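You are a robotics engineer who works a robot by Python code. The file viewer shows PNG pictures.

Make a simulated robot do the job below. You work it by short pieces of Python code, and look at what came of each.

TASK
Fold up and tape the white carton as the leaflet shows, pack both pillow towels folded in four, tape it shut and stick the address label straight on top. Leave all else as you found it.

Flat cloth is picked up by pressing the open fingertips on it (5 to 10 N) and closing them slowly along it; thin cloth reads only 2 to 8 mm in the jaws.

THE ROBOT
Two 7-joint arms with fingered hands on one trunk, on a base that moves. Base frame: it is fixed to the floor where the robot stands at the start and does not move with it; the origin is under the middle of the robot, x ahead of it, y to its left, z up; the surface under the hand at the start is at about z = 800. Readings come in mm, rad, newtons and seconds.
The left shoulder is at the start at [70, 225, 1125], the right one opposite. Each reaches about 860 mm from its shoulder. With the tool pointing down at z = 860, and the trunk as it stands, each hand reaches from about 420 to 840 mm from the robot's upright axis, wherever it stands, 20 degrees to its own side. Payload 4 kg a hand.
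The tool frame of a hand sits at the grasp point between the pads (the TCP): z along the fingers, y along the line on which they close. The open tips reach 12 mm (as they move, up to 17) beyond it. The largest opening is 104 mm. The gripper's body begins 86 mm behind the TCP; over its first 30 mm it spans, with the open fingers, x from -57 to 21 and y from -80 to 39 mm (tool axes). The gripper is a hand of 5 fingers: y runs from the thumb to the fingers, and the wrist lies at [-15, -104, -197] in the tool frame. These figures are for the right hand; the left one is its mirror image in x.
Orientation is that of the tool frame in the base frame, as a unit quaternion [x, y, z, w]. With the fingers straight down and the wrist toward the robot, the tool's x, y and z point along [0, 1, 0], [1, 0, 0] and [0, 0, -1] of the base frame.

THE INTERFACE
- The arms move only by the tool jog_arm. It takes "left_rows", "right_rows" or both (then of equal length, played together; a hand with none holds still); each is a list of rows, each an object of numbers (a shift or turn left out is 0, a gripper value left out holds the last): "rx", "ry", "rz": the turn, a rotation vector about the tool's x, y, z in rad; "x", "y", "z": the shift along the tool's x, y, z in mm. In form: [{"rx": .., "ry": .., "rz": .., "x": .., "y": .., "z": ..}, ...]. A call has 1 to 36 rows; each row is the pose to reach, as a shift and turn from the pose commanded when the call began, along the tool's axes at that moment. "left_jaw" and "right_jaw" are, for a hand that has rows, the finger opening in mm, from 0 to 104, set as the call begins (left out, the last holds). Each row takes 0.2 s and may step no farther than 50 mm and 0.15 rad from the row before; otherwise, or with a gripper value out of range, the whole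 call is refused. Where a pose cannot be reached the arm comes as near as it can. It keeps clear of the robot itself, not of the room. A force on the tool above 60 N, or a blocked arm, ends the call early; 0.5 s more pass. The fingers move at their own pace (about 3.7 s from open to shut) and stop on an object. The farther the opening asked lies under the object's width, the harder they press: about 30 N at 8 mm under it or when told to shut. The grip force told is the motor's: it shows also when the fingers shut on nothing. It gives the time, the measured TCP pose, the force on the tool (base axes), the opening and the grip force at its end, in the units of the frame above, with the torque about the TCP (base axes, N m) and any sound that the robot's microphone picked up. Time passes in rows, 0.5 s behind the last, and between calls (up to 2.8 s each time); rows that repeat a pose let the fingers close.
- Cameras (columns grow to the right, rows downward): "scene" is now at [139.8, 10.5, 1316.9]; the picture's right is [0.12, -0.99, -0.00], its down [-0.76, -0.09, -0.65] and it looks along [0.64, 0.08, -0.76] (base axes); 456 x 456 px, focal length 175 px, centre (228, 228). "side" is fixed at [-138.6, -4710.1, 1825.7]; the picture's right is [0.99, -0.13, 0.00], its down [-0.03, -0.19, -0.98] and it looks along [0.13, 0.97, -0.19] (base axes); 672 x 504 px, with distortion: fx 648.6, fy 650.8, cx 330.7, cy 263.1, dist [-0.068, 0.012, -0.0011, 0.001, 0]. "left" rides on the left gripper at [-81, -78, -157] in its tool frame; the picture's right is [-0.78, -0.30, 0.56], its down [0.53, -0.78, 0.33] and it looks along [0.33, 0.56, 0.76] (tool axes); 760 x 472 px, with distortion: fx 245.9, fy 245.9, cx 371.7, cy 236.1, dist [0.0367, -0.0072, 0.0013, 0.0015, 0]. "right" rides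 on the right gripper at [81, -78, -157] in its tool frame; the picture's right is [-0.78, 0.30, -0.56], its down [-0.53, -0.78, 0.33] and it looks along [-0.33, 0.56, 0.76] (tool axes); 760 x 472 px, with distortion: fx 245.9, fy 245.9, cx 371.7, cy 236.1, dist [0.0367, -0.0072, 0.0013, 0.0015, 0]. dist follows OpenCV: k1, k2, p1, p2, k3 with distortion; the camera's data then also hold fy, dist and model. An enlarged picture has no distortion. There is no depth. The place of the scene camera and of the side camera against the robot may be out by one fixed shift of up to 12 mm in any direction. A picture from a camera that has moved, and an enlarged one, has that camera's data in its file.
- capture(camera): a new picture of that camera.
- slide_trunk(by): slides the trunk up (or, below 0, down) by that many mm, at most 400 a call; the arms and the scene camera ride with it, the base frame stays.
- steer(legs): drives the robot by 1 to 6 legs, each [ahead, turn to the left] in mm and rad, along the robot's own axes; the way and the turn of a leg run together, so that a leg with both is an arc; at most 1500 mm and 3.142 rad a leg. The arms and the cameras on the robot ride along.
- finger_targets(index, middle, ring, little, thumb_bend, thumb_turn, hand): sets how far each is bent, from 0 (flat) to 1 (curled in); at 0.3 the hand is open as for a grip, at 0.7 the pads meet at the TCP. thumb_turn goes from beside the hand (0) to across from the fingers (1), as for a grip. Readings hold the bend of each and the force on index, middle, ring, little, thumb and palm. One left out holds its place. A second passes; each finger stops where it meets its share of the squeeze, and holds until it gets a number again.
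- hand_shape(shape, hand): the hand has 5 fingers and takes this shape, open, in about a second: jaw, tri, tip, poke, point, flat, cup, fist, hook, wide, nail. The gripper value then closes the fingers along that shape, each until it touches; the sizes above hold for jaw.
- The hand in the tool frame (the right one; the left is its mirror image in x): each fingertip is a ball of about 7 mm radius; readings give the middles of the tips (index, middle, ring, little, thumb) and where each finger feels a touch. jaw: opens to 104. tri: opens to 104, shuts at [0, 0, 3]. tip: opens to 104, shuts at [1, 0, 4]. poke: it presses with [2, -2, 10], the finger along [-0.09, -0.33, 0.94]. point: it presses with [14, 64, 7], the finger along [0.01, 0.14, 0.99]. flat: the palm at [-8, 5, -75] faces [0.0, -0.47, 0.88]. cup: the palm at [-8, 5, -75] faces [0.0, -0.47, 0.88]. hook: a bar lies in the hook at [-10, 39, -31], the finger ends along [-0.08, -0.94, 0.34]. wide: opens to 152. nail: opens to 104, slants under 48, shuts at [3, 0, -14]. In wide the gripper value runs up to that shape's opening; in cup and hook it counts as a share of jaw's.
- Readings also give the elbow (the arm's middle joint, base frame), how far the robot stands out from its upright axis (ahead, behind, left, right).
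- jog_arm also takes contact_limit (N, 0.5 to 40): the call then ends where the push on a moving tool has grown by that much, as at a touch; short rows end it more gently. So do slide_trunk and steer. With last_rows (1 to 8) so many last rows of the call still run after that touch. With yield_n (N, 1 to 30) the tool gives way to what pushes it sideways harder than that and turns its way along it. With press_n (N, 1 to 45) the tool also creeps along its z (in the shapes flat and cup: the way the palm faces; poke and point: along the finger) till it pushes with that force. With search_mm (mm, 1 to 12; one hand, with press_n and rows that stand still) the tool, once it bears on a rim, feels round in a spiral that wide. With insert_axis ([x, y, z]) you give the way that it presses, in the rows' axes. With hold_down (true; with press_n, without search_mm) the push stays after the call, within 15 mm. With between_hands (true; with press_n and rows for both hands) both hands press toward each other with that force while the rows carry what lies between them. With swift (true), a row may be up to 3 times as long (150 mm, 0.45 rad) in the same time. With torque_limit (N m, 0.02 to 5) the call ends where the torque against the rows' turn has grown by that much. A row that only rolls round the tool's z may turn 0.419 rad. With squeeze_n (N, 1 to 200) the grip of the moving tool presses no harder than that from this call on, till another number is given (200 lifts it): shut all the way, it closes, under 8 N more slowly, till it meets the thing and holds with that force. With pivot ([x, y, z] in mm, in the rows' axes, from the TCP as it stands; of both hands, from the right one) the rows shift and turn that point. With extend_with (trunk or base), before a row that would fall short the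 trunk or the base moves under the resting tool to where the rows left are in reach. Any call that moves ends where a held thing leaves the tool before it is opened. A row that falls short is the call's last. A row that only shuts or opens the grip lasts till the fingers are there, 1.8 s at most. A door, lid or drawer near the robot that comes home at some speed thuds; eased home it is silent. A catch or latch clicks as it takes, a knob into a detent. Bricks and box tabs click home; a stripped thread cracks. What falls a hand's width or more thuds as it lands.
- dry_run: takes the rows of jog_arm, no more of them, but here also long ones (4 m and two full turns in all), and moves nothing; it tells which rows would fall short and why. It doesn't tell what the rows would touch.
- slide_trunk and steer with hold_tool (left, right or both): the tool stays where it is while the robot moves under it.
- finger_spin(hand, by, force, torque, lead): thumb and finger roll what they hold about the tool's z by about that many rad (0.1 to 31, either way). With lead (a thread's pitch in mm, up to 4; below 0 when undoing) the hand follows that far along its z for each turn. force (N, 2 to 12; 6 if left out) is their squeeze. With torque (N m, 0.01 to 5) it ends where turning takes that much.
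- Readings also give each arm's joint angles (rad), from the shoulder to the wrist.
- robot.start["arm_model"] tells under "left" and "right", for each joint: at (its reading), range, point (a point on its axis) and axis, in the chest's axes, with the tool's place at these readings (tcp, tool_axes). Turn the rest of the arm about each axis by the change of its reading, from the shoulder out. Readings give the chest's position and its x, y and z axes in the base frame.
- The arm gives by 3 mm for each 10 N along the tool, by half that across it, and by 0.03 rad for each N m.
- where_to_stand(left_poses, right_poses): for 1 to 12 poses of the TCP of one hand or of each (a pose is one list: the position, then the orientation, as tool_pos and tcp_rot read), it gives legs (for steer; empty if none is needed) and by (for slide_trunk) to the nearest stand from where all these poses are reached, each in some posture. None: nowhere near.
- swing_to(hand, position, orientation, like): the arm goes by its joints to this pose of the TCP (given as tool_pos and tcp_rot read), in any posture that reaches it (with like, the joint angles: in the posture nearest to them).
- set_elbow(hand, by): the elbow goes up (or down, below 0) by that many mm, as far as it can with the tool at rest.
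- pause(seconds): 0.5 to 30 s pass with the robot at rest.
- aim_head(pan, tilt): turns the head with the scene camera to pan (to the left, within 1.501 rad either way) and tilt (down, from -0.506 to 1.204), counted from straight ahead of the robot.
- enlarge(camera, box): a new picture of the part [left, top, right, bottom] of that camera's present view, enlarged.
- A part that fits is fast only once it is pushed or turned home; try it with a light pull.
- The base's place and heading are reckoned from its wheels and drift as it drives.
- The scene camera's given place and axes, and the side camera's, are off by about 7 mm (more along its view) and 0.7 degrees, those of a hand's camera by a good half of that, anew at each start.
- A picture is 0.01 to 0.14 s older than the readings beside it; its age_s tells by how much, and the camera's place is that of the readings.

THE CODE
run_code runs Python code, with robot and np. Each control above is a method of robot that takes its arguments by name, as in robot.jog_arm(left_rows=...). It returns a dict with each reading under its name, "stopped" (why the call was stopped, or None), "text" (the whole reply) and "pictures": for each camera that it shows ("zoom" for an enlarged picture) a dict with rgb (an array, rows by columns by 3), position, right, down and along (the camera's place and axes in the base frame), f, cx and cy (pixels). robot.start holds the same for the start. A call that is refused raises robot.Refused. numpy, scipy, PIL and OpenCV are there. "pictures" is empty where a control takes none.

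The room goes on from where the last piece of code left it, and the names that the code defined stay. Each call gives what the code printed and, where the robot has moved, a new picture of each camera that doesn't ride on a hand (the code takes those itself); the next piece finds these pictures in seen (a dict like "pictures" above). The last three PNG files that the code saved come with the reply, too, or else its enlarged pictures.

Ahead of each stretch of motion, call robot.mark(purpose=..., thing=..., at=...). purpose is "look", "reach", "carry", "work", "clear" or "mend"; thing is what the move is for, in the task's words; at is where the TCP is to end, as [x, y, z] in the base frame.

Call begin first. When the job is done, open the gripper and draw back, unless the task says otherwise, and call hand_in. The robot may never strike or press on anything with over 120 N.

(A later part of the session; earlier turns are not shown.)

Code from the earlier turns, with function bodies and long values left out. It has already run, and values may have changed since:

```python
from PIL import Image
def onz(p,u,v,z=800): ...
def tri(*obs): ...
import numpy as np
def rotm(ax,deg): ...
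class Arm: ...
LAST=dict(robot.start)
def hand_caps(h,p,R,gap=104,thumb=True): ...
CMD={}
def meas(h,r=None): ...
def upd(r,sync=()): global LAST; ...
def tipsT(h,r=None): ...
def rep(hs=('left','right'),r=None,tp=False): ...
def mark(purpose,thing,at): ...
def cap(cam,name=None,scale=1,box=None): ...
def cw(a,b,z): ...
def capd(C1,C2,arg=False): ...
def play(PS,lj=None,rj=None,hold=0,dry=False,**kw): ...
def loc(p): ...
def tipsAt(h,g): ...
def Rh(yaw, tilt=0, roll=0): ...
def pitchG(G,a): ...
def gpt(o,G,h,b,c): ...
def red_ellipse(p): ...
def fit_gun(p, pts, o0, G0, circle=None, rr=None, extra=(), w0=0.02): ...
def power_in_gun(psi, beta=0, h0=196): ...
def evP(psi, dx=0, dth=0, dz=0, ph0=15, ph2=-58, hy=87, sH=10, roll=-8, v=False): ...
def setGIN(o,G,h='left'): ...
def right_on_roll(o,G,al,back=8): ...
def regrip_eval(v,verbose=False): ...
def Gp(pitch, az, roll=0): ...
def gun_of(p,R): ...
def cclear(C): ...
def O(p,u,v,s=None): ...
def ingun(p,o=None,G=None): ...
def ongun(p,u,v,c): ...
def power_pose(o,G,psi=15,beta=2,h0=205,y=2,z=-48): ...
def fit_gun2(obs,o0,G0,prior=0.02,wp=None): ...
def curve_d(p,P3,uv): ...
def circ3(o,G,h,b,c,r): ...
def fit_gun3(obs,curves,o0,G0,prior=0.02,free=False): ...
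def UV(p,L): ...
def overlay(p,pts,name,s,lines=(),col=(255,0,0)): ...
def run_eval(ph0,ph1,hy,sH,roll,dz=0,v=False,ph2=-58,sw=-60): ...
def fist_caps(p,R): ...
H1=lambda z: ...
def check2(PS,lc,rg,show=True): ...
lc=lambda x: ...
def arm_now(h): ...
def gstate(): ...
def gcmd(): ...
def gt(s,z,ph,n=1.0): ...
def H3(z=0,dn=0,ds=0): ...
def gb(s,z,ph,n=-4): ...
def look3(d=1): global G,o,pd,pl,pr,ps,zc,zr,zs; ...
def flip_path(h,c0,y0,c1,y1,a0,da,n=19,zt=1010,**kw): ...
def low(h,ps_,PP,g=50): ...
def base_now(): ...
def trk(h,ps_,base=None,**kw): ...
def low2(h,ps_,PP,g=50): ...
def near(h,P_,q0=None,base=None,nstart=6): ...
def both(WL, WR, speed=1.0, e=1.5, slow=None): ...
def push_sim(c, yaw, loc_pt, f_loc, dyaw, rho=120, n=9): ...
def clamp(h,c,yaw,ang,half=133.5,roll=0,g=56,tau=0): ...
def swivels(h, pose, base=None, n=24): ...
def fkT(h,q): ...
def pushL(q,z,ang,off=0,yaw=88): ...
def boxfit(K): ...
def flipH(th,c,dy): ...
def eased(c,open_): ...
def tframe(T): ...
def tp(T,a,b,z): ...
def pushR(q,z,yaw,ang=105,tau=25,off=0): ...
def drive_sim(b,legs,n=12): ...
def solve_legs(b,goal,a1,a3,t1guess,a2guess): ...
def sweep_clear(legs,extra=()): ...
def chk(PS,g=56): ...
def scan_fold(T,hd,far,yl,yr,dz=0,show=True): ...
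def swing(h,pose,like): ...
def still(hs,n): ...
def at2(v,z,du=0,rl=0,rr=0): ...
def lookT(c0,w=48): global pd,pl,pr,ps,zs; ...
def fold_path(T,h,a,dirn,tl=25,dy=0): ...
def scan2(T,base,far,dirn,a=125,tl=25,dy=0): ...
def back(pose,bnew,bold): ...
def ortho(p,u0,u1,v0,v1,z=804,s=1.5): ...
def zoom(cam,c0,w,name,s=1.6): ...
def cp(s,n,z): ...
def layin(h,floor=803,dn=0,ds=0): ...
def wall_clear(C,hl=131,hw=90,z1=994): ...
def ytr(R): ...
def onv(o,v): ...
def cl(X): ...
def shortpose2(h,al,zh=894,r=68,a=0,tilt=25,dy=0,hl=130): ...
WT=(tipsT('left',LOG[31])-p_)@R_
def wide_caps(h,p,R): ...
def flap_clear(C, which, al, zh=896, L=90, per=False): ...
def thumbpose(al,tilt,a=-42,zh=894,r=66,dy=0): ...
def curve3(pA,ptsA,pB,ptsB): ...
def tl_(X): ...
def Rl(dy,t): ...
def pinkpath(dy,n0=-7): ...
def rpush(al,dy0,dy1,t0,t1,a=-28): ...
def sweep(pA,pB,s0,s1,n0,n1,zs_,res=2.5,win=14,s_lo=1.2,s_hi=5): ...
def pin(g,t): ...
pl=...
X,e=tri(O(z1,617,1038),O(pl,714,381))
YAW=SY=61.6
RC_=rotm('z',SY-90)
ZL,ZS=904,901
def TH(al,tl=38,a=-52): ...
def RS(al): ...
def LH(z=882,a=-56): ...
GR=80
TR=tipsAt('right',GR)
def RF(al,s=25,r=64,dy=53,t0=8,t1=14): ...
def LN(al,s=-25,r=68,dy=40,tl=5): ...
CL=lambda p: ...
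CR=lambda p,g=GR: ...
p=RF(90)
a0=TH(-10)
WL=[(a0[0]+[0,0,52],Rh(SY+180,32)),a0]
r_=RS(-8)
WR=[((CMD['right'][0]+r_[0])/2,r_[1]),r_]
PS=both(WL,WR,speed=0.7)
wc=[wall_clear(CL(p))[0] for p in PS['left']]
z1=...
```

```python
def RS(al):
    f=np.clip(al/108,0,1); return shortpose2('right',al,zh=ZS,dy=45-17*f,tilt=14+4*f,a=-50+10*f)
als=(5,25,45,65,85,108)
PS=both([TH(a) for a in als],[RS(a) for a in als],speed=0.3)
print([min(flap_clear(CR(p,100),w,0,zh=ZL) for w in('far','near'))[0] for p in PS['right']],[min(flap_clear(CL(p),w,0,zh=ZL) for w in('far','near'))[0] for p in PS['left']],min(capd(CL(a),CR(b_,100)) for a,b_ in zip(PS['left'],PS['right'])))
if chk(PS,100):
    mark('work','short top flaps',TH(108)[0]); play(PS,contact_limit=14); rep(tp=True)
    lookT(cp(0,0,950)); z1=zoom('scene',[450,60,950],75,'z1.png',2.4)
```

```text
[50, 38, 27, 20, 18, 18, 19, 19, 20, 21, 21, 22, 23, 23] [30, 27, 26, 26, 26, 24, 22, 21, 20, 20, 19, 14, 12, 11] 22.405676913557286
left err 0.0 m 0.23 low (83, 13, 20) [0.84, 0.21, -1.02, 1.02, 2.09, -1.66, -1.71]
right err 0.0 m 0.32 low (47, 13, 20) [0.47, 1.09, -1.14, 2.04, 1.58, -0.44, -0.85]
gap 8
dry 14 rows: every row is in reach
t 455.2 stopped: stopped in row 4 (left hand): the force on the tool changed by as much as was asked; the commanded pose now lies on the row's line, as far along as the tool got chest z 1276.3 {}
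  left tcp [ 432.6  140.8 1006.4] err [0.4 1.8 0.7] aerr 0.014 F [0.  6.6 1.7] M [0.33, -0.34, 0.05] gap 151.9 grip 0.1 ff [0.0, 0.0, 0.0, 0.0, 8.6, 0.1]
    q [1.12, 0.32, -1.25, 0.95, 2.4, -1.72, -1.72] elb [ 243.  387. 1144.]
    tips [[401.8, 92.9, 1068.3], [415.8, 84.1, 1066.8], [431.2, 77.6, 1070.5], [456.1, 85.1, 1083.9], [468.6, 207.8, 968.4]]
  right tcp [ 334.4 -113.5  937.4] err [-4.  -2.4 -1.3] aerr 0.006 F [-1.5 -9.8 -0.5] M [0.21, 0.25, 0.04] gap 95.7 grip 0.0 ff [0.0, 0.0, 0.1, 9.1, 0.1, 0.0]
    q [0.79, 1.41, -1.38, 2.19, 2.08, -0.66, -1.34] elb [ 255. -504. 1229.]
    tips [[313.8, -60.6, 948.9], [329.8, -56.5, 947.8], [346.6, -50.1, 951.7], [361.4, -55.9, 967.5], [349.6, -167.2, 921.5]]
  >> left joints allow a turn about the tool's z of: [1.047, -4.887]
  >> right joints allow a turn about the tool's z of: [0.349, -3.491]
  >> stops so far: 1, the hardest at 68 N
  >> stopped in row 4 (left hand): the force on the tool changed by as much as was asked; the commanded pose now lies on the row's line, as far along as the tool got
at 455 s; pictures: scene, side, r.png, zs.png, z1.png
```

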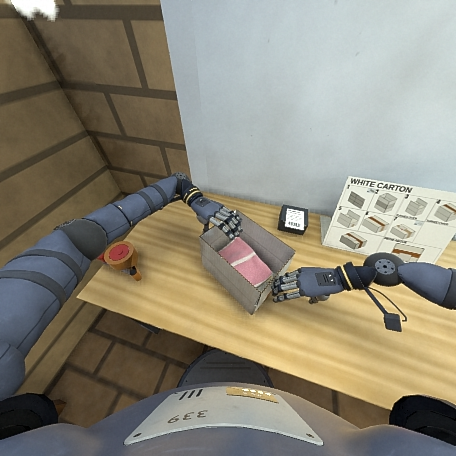

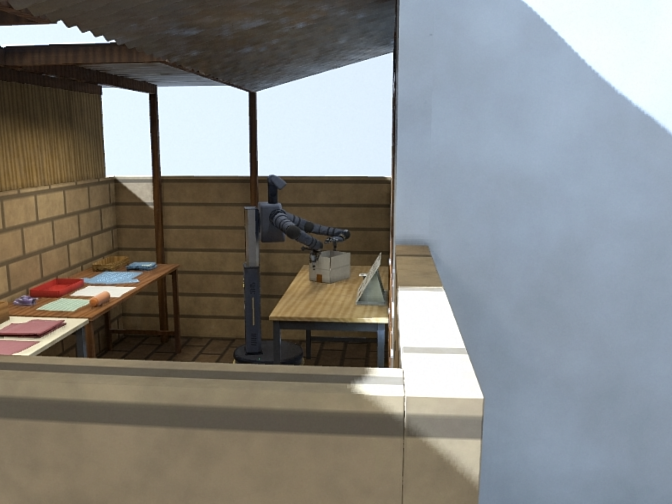

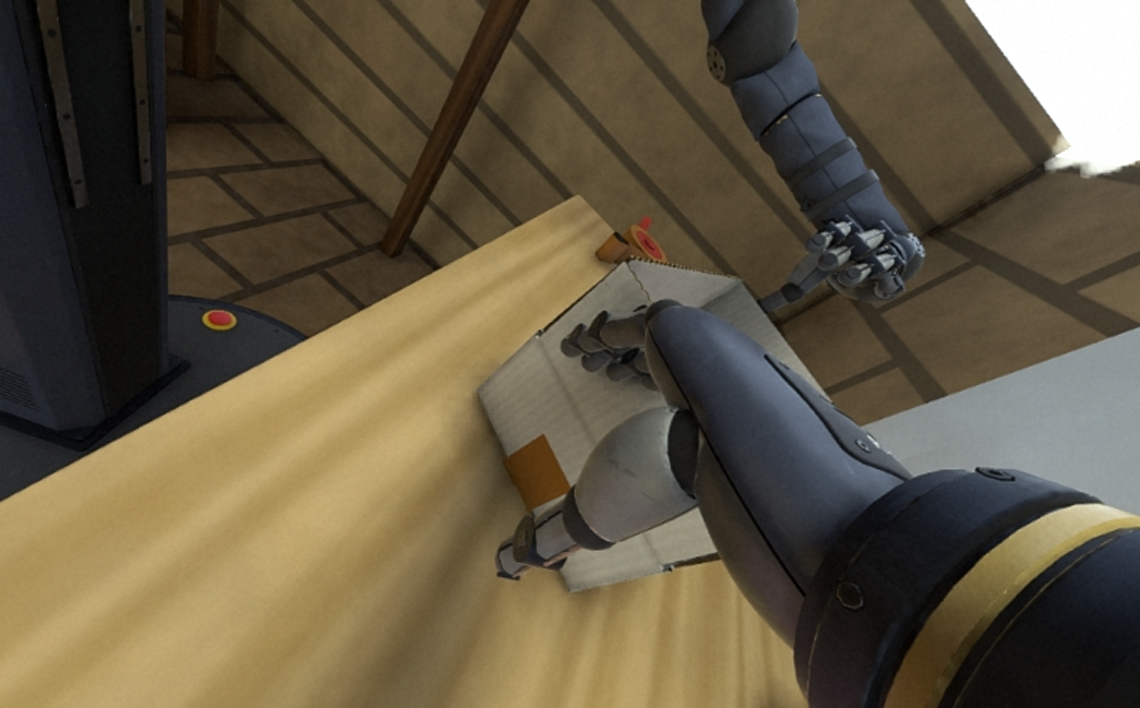

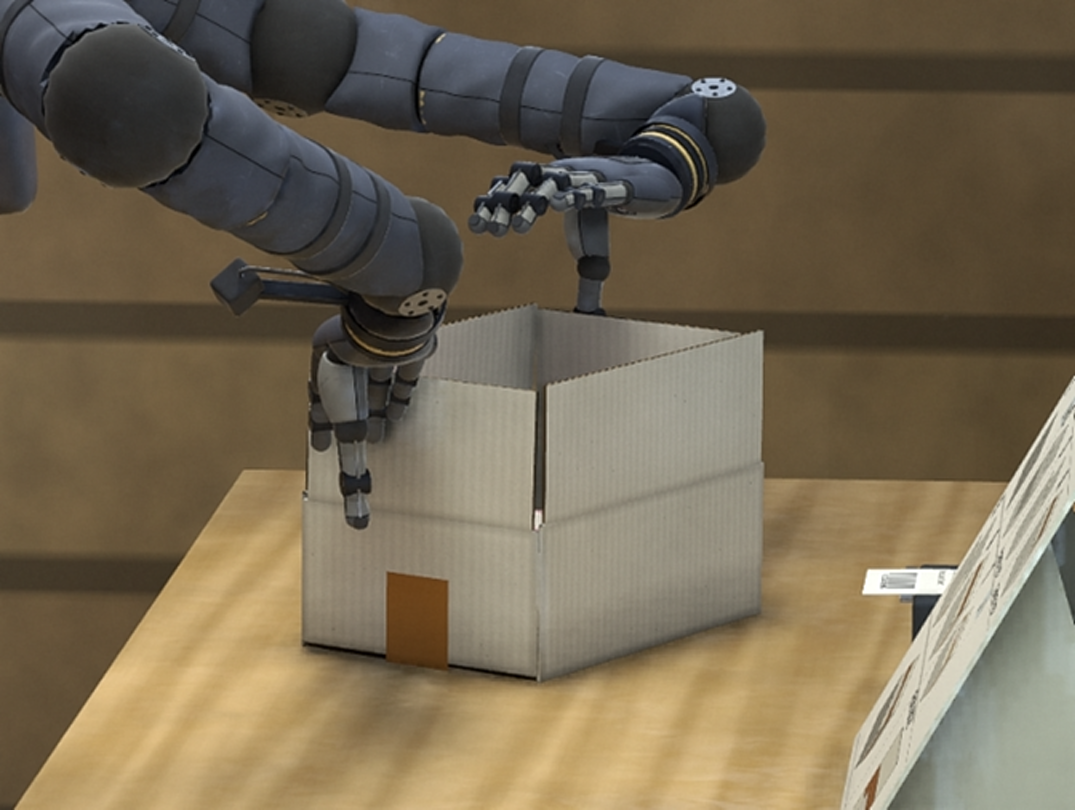

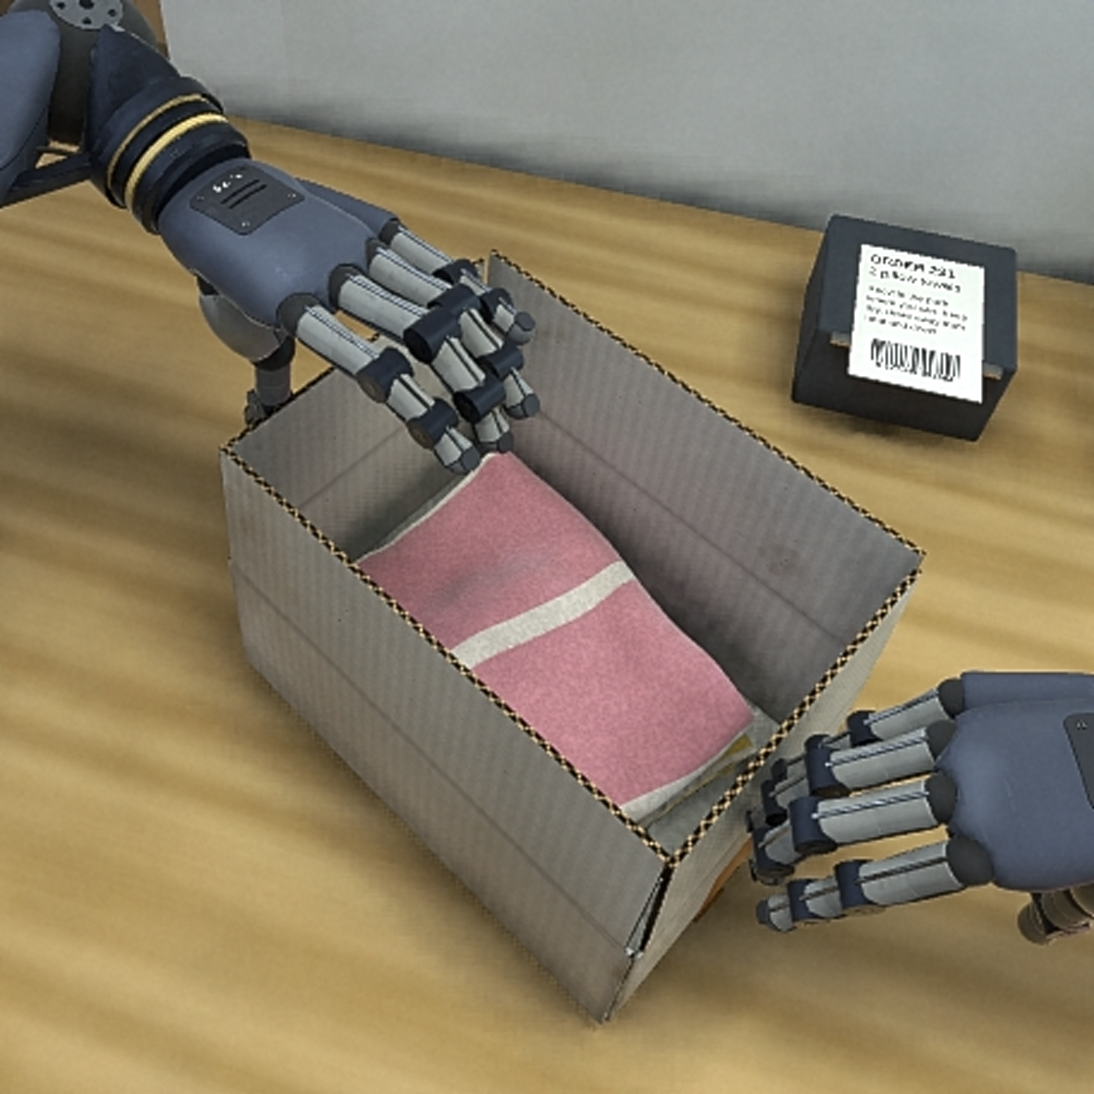

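```python
ims=[]
for q in [(668,865),(228,452),(922,560),(488,258)]:
    X=onz(*O(z1,*q,2.4),992); zq=zoom('scene',X-[0,0,12],11,None); ims.append(zq['raw']['rgb'])
Image.fromarray(np.vstack([np.hstack(ims[:2]),np.hstack(ims[2:])])).save('c.png')
z2=zoom('left',cw(-85,128,980),60,'z2.png',1.3); z3=zoom('right',cw(-85,-128,960),60,'z3.png',1.3)
```

```text
at 455 s; pictures: c.png, z2.png, z3.png
```

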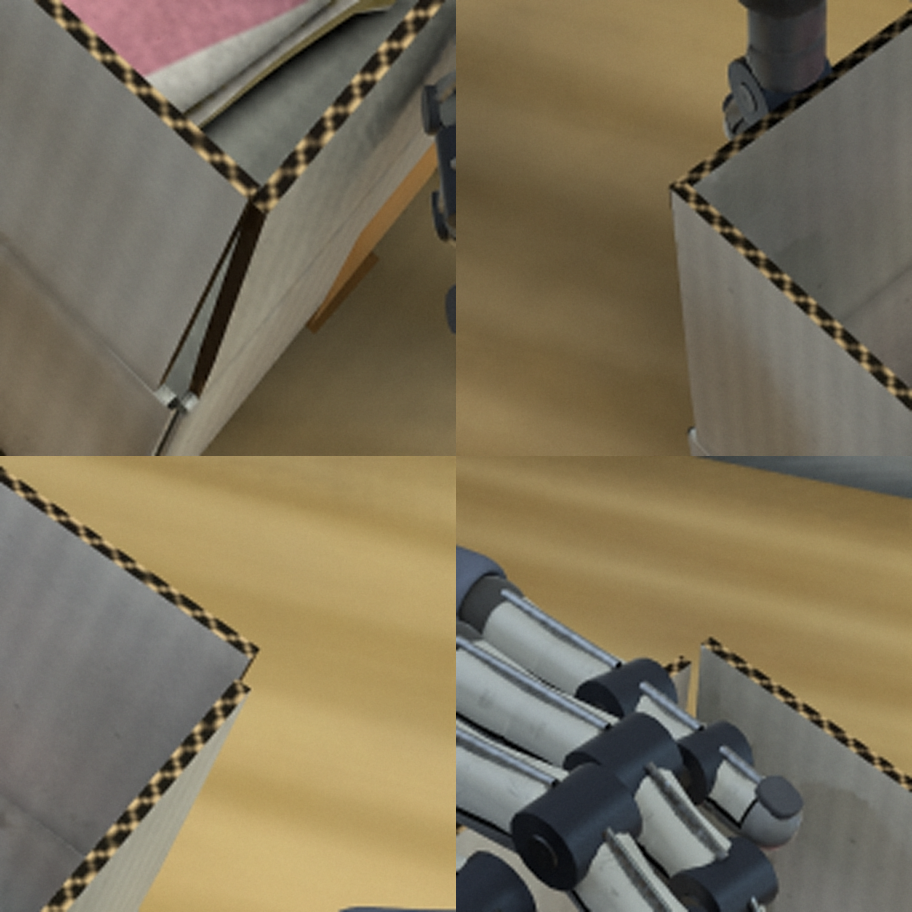

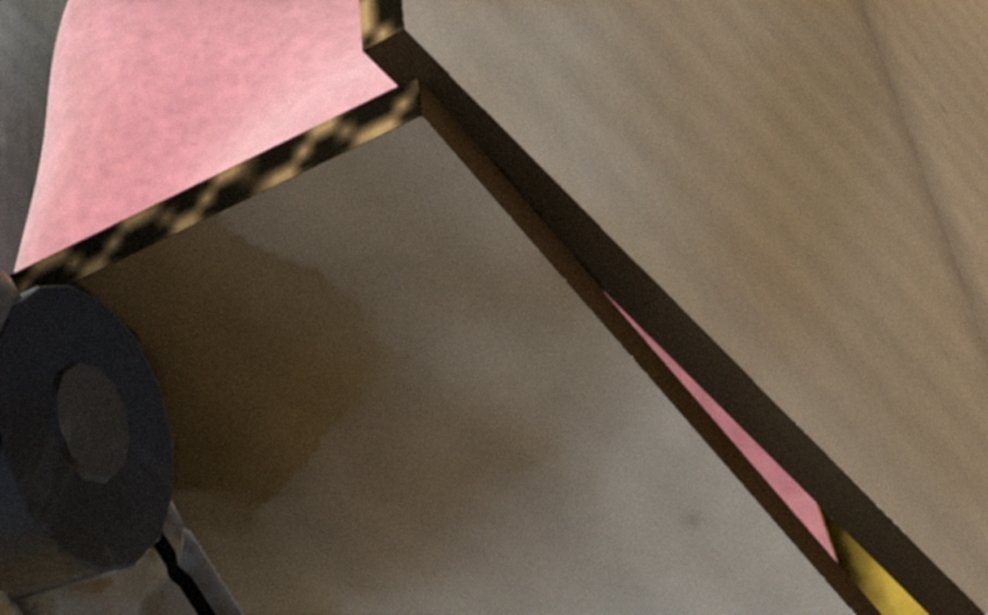

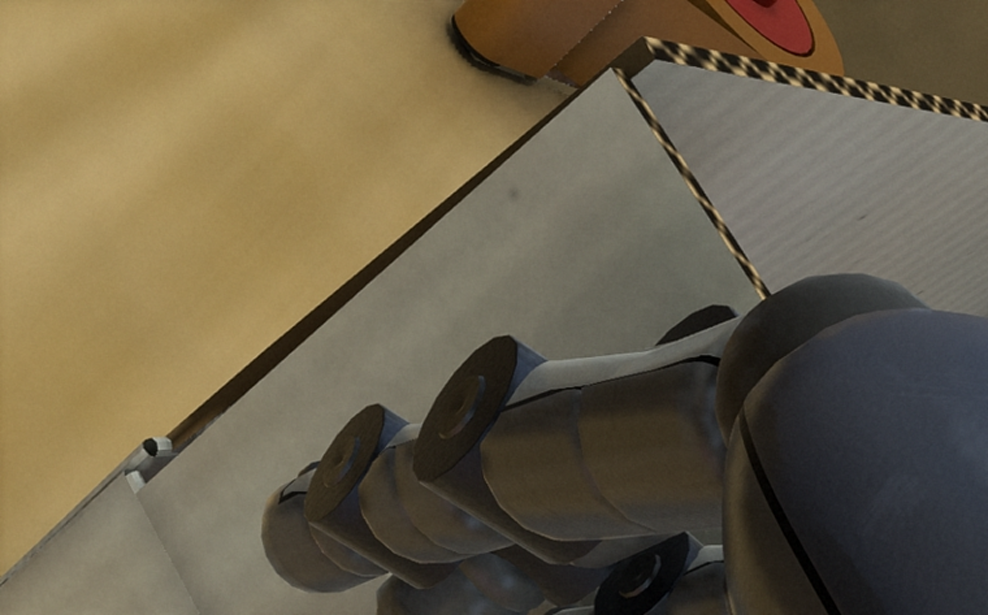

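```python
K={k:onz(*O(z1,*q,2.4),992) for k,q in {'NL':(226,451),'FL':(489,254),'NR':(668,866),'FR':(923,558)}.items()}; f1=boxfit(K); print(f1)
K0={k:onz(*O(z1,*q,2.4),992) for k,q in {'NL':(220,443),'FL':(482,247),'NR':(676,850),'FR':(920,549)}.items()}; f0=boxfit(K0); print(f0)
z2=zoom('scene',cw(0,-132,815),14,'z2.png',1.8); z3=zoom('right',cw(0,-132,815),70,'z3.png',1.3); z4=zoom('side',cw(0,-132,830),12,'z4.png',1.4)
print(loc(tipsT('left')[4]).round(),[loc(t).round().tolist() for t in tipsT('right')])
```

```text
(array([447.3,  57.9, 992. ]), np.float64(60.7), np.float64(62.9), np.float64(254.1), np.float64(177.2))
(array([451.8,  60.1, 992. ]), np.float64(61.5), np.float64(63.3), np.float64(257.4), np.float64(175.6))
[-52. 141. 968.] [[-61.0, -168.0, 949.0], [-49.0, -157.0, 948.0], [-37.0, -143.0, 952.0], [-21.0, -142.0, 968.0], [21.0, -245.0, 922.0]]
at 455 s; pictures: z2.png, z3.png, z4.png
```

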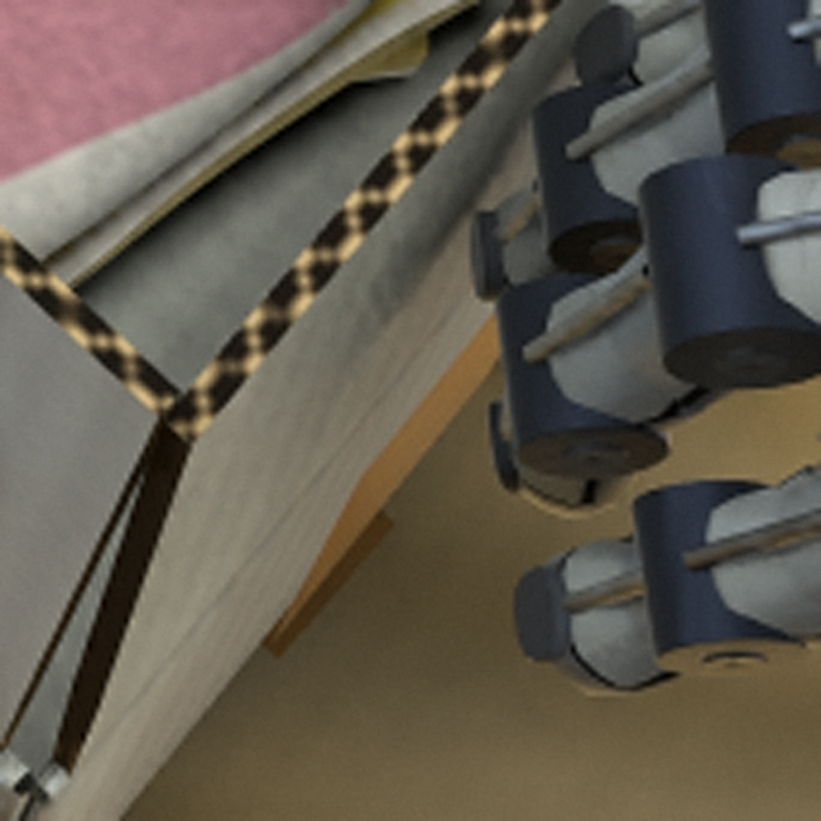

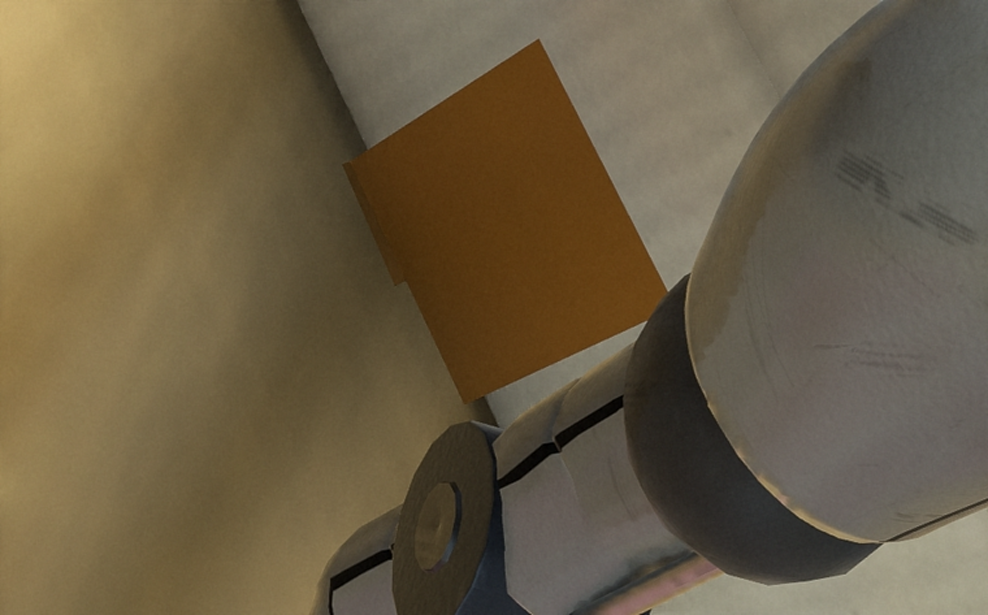

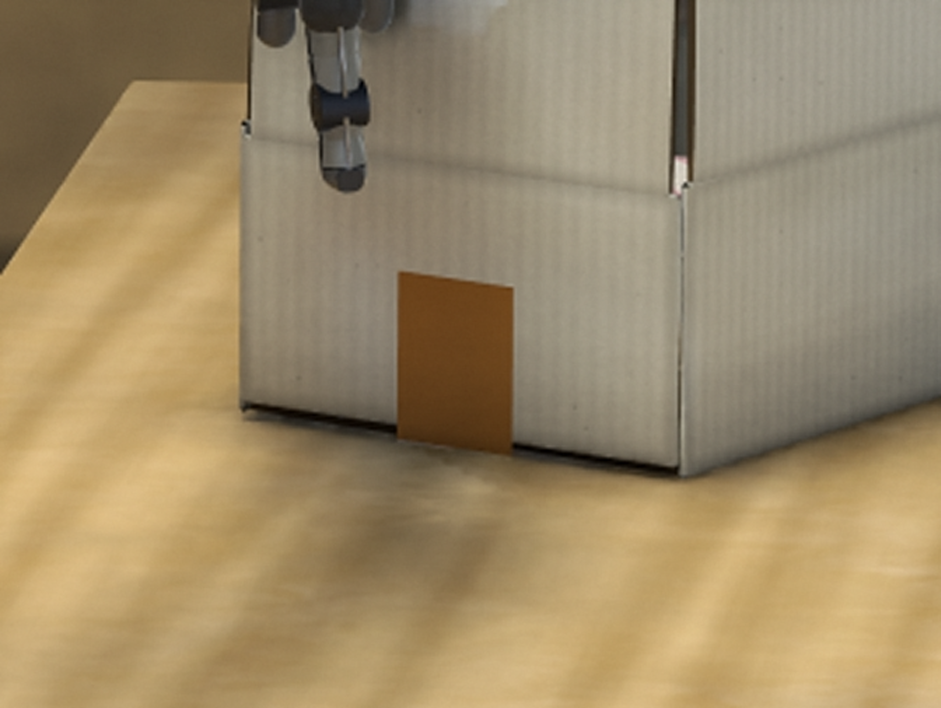

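```python
CC=np.array([444.3,56.5]); YAW=SY=61.0; RC_=rotm('z',SY-90)
def thclear(p,al):
    C=CL(p)[-3:]; t=np.radians(al); o=cw(0,130,ZS); i=RC_@[0,-1,0]; e=i*np.sin(t)+[0,0,np.cos(t)]; n=-i*np.cos(t)+[0,0,np.sin(t)]; m=1e9
    for a,b_,r in C:
        X=a+(b_-a)*np.linspace(0,1,15)[:,None]-o; x=X@e; d=X@n
        m=min(m,(np.where(x>90,np.hypot(x-90,d),np.abs(d))*np.where((d<0)&(x<90),-1,1)).min()-r-2)
    return m
print('now',thclear(meas('left'),2),loc(tipsT('left')[4]).round(1),[loc(t).round(1).tolist() for t in tipsT('right')[2:4]])
def TH2(al,tl,dy,zt,gap,a=-50):
    R=Rh(SY+180+dy,tl)
    for s in np.arange(200,40,-0.25):
        p=(cw(a,s,zt)-R@WT[4],R)
        if thclear(p,al)<=gap: return p
c0=thclear(meas('left'),2)
W=[TH2(0,26,-2,966,c0+2),TH2(0,12,-4,962,c0+2),TH2(0,6,-5,960,c0+2),TH2(0,6,-9.5,960,c0+2)]
for p in W: print([loc(p[0]+p[1]@WT[i]).round().tolist() for i in (0,4)],flap_clear(CL(p),'near',0,zh=ZL),flap_clear(CL(p),'far',0,zh=ZL))
r0=CMD['right']; rb_=(r0[0]+RC_@[0,-4,0],r0[1])
PS=both(W,[rb_]*4,speed=0.8,slow=[1,1,1.5,3]); print(chk(PS,100))
```

```text
now 2.8790297058685717 [-52.1 144.1 968.4] [[-33.7, -140.6, 951.7], [-18.0, -138.5, 967.5]]
[[-61.0, 5.0, 1036.0], [-50.0, 154.0, 966.0]] (30, 22) (107, 16)
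[[-68.0, 5.0, 994.0], [-50.0, 166.0, 962.0]] (12, 4) (98, 17)
[[-71.0, 12.0, 975.0], [-50.0, 175.0, 960.0]] (7, 5) (96, 19)
[[-83.0, 14.0, 975.0], [-50.0, 175.0, 960.0]] (-5, 5) (104, 19)
left err 0.0 m 0.26 low (136, 6, 20) [1.19, 0.35, -1.35, 1.19, 1.95, -1.62, -1.71]
right err 0.0 m 0.32 low (115, 0, 20) [0.53, 1.4, -1.09, 2.19, 2.03, -0.71, -1.3]
gap 134
dry 10 rows: every row is in reach
True
at 455 s; pictures: scene, side
```

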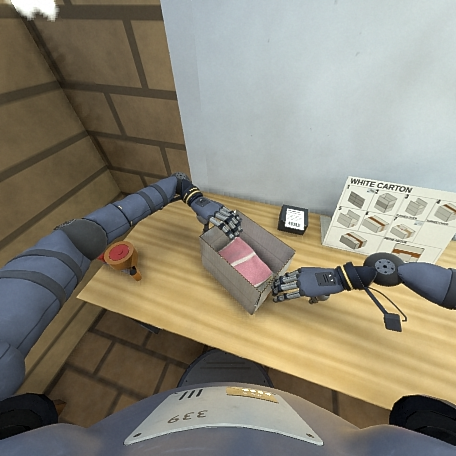

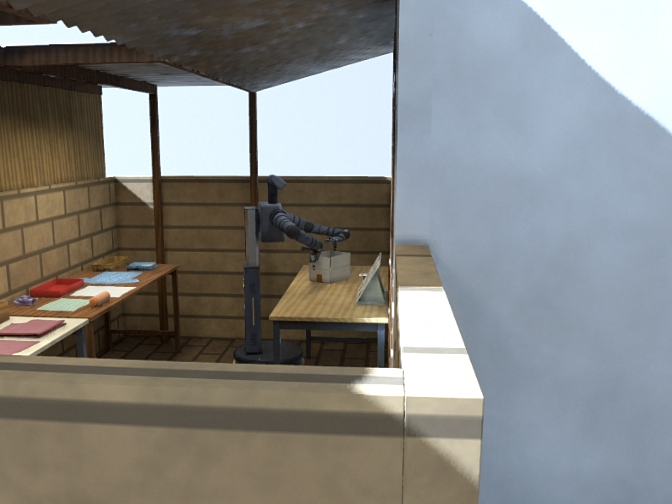

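```python
mark('mend','near long flap',W[-1][0]); play(PS); rep(tp=True)
def corners():
    global z1
    z1=zoom('scene',[450,60,950],75,'z1.png',2.4); ims=[]
    for a,s in ((-88,-129),(-88,129),(88,-129),(88,129)): ims.append(zoom('scene',cw(a,s,980),12,None)['raw']['rgb'])
    Image.fromarray(np.vstack([np.hstack(ims[:2]),np.hstack(ims[2:])])).save('c.png')
corners(); pl=cap('left','l.png',1.5)
```

```text
t 457.7 stopped: None chest z 1276.8 {}
  left tcp [432.1 165.1 953.5] err [-0.7 -2.   1. ] aerr 0.003 F [-0.4 -0.8  0.4] M [0.16, -0.18, 0.01] gap 151.9 grip 0.1 ff [0.8, 0.0, 0.0, 0.0, 0.4, 0.0]
    q [1.24, 0.36, -1.44, 1.2, 2.02, -1.57, -1.72] elb [ 249.  400. 1176.]
    tips [[378.9, 105.2, 975.8], [390.7, 94.6, 974.8], [403.3, 83.8, 978.9], [423.0, 79.0, 1000.0], [484.6, 230.7, 959.8]]
  right tcp [ 333.8 -114.1  937.5] err [-2.6  0.4 -1.2] aerr 0.011 F [ 2.1 -2.1  1.2] M [0.29, 0.41, 0.12] gap 99.1 grip 0.0 ff [0.1, 0.0, 0.1, 0.0, 0.0, 0.1]
    q [0.79, 1.42, -1.38, 2.2, 2.08, -0.65, -1.33] elb [ 253. -504. 1230.]
    tips [[313.6, -61.1, 948.9], [329.7, -57.1, 947.8], [346.5, -52.2, 951.5], [362.8, -56.8, 968.4], [348.6, -167.9, 921.8]]
  >> left joints allow a turn about the tool's z of: [1.571, -4.189]
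  >> right joints allow a turn about the tool's z of: [0.349, -3.491]
  >> stops so far: 1, the hardest at 68 N
at 458 s; pictures: scene, side, z1.png, c.png, l.png
```

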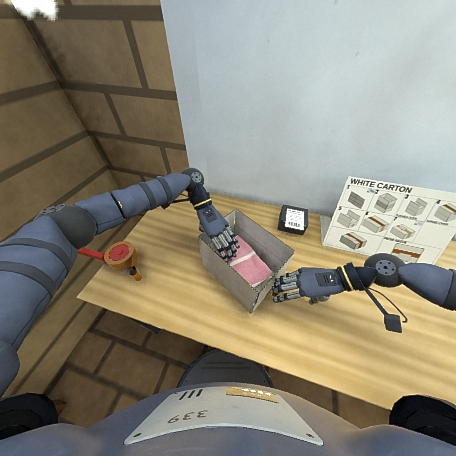

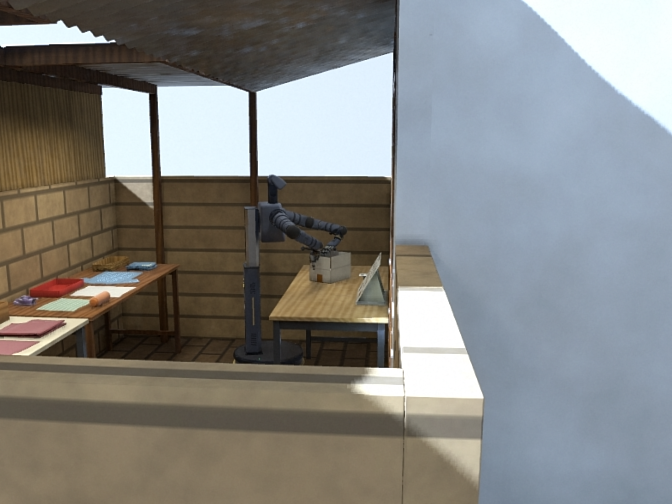

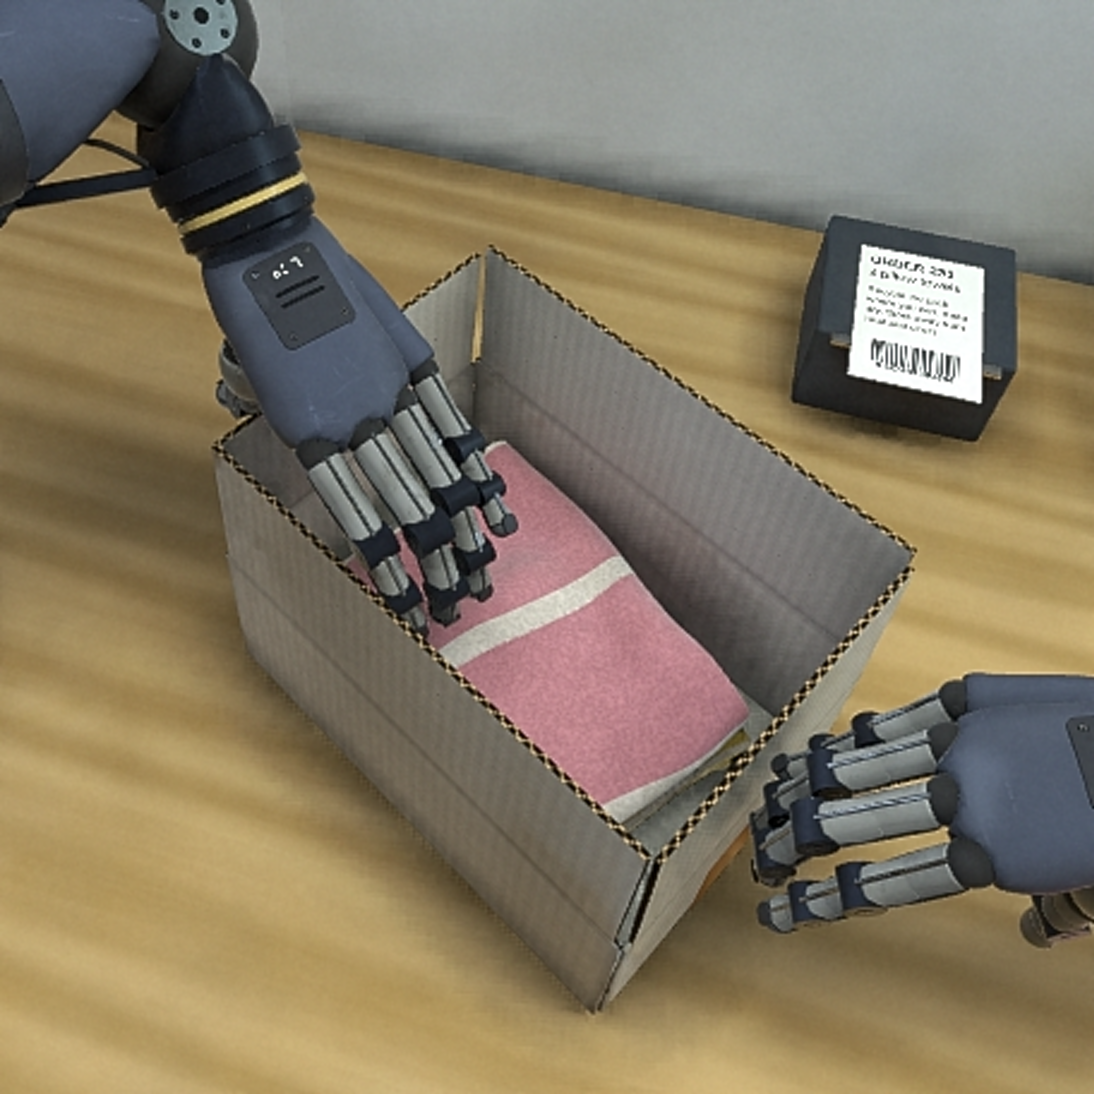

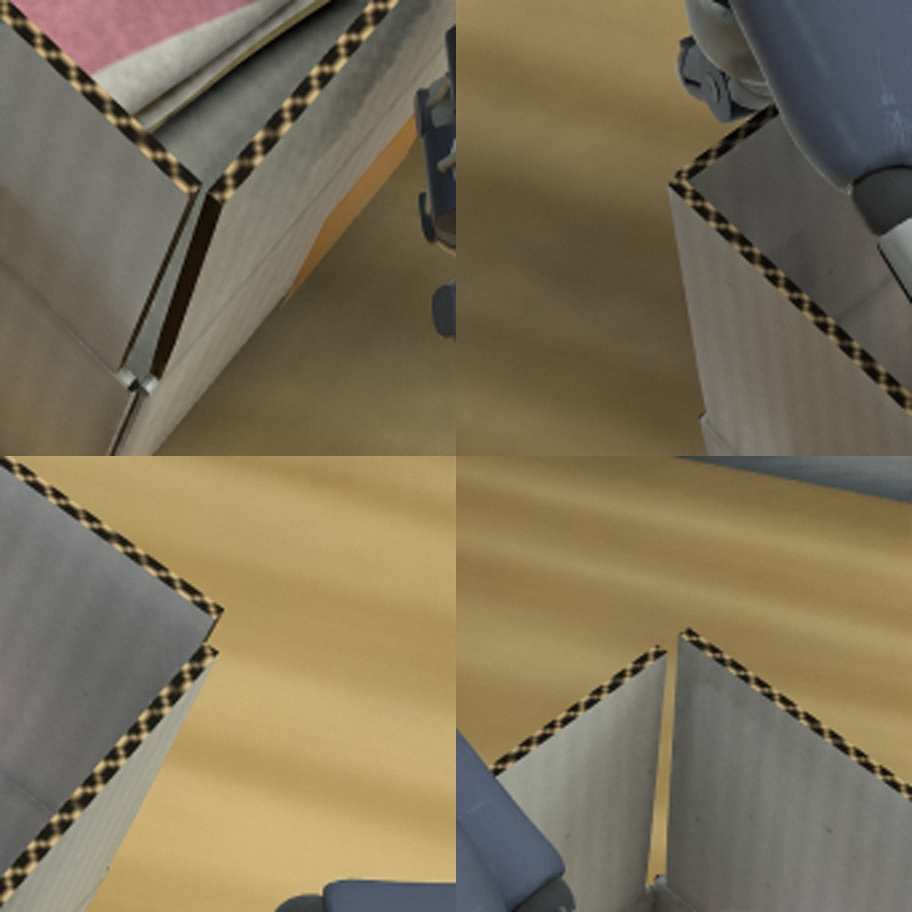

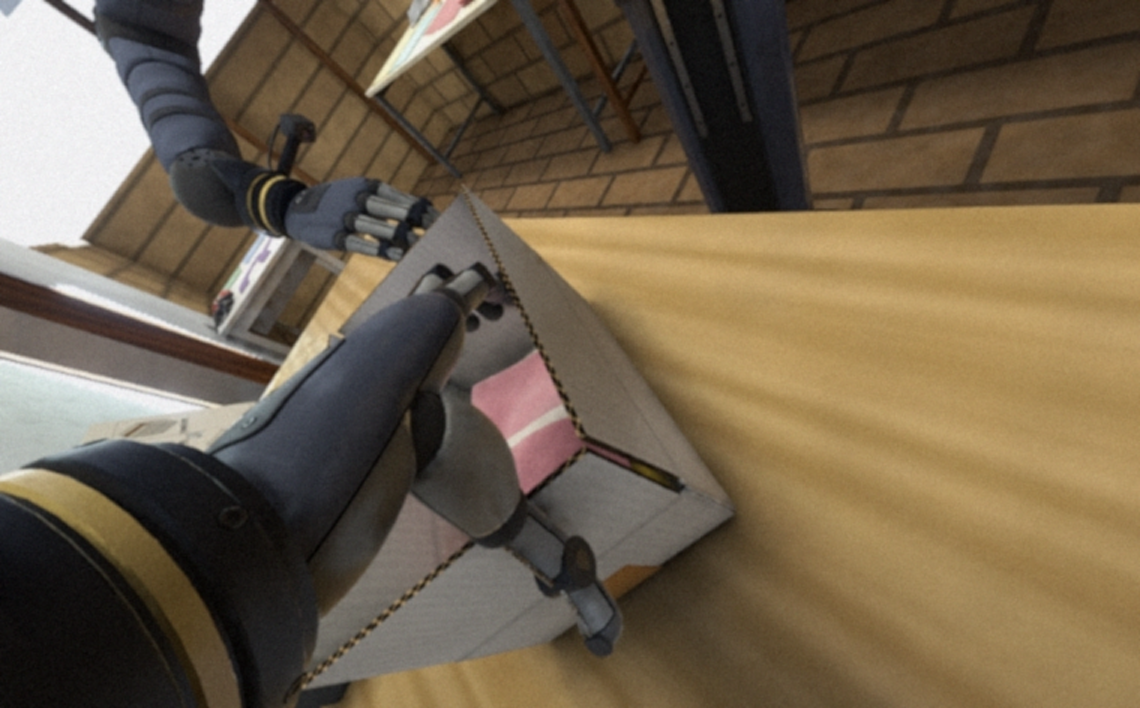

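```python
CC=CC+(RC_@[-1.5,2,0])[:2]
c1=thclear(CMD['left'],0); print(c1)
W=[TH2(1,6,-11.5,960,c1-1),TH2(10,7,-11.5,960,c1-2)]
def RS(al):
    f=np.clip(al/108,0,1); return shortpose2('right',al,zh=ZS,dy=45-17*f,tilt=14+4*f,a=-48+10*f)
print(loc(CMD['right'][0]).round(1),[loc(RS(a)[0]).round(1).tolist() for a in (0,5,10,15)],[loc(w[0]).round(1).tolist() for w in [CMD['left']]+W])
PS=both(W,[RS(3),RS(14)],speed=0.12)
mark('work','short top flaps',W[-1][0]); play(PS,contact_limit=7); rep()
corners()
```

```text
3.25088932110593
[  -9.9 -203.9  938.7] [[-14.4, -206.0, 937.2], [-14.7, -199.8, 938.9], [-14.9, -193.1, 941.4], [-15.2, -185.6, 944.6]] [[-62.2, 89.2, 952.5], [-66.6, 86.5, 952.5], [-66.6, 68.1, 954.0]]
t 459.8 stopped: None chest z 1276.8 {}
  left tcp [417.5 149.8 955. ] err [-1.2 -1.1  1. ] aerr 0.005 F [1.4 4.6 2.3] M [-0.11, -0.02, 0.21] gap 151.7 grip 0.2 ff [0.4, 0.1, 0.0, 0.0, 2.6, 0.0]
    q [1.23, 0.36, -1.44, 1.26, 2.02, -1.57, -1.7] elb [ 248.  399. 1172.]
  right tcp [336.5 -97.7 942.5] err [-3.5 -0.3 -1.5] aerr 0.006 F [ 0.1 -4.2 -0.7] M [0.18, 0.44, 0.07] gap 99.1 grip 0.0 ff [0.0, 0.0, 0.1, 3.1, 0.0, 0.1]
    q [0.81, 1.38, -1.38, 2.22, 2.0, -0.62, -1.22] elb [ 262. -500. 1224.]
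  >> left joints allow a turn about the tool's z of: [1.571, -4.189]
  >> right joints allow a turn about the tool's z of: [0.349, -3.491]
  >> stops so far: 1, the hardest at 68 N
at 460 s; pictures: scene, side, z1.png, c.png
```

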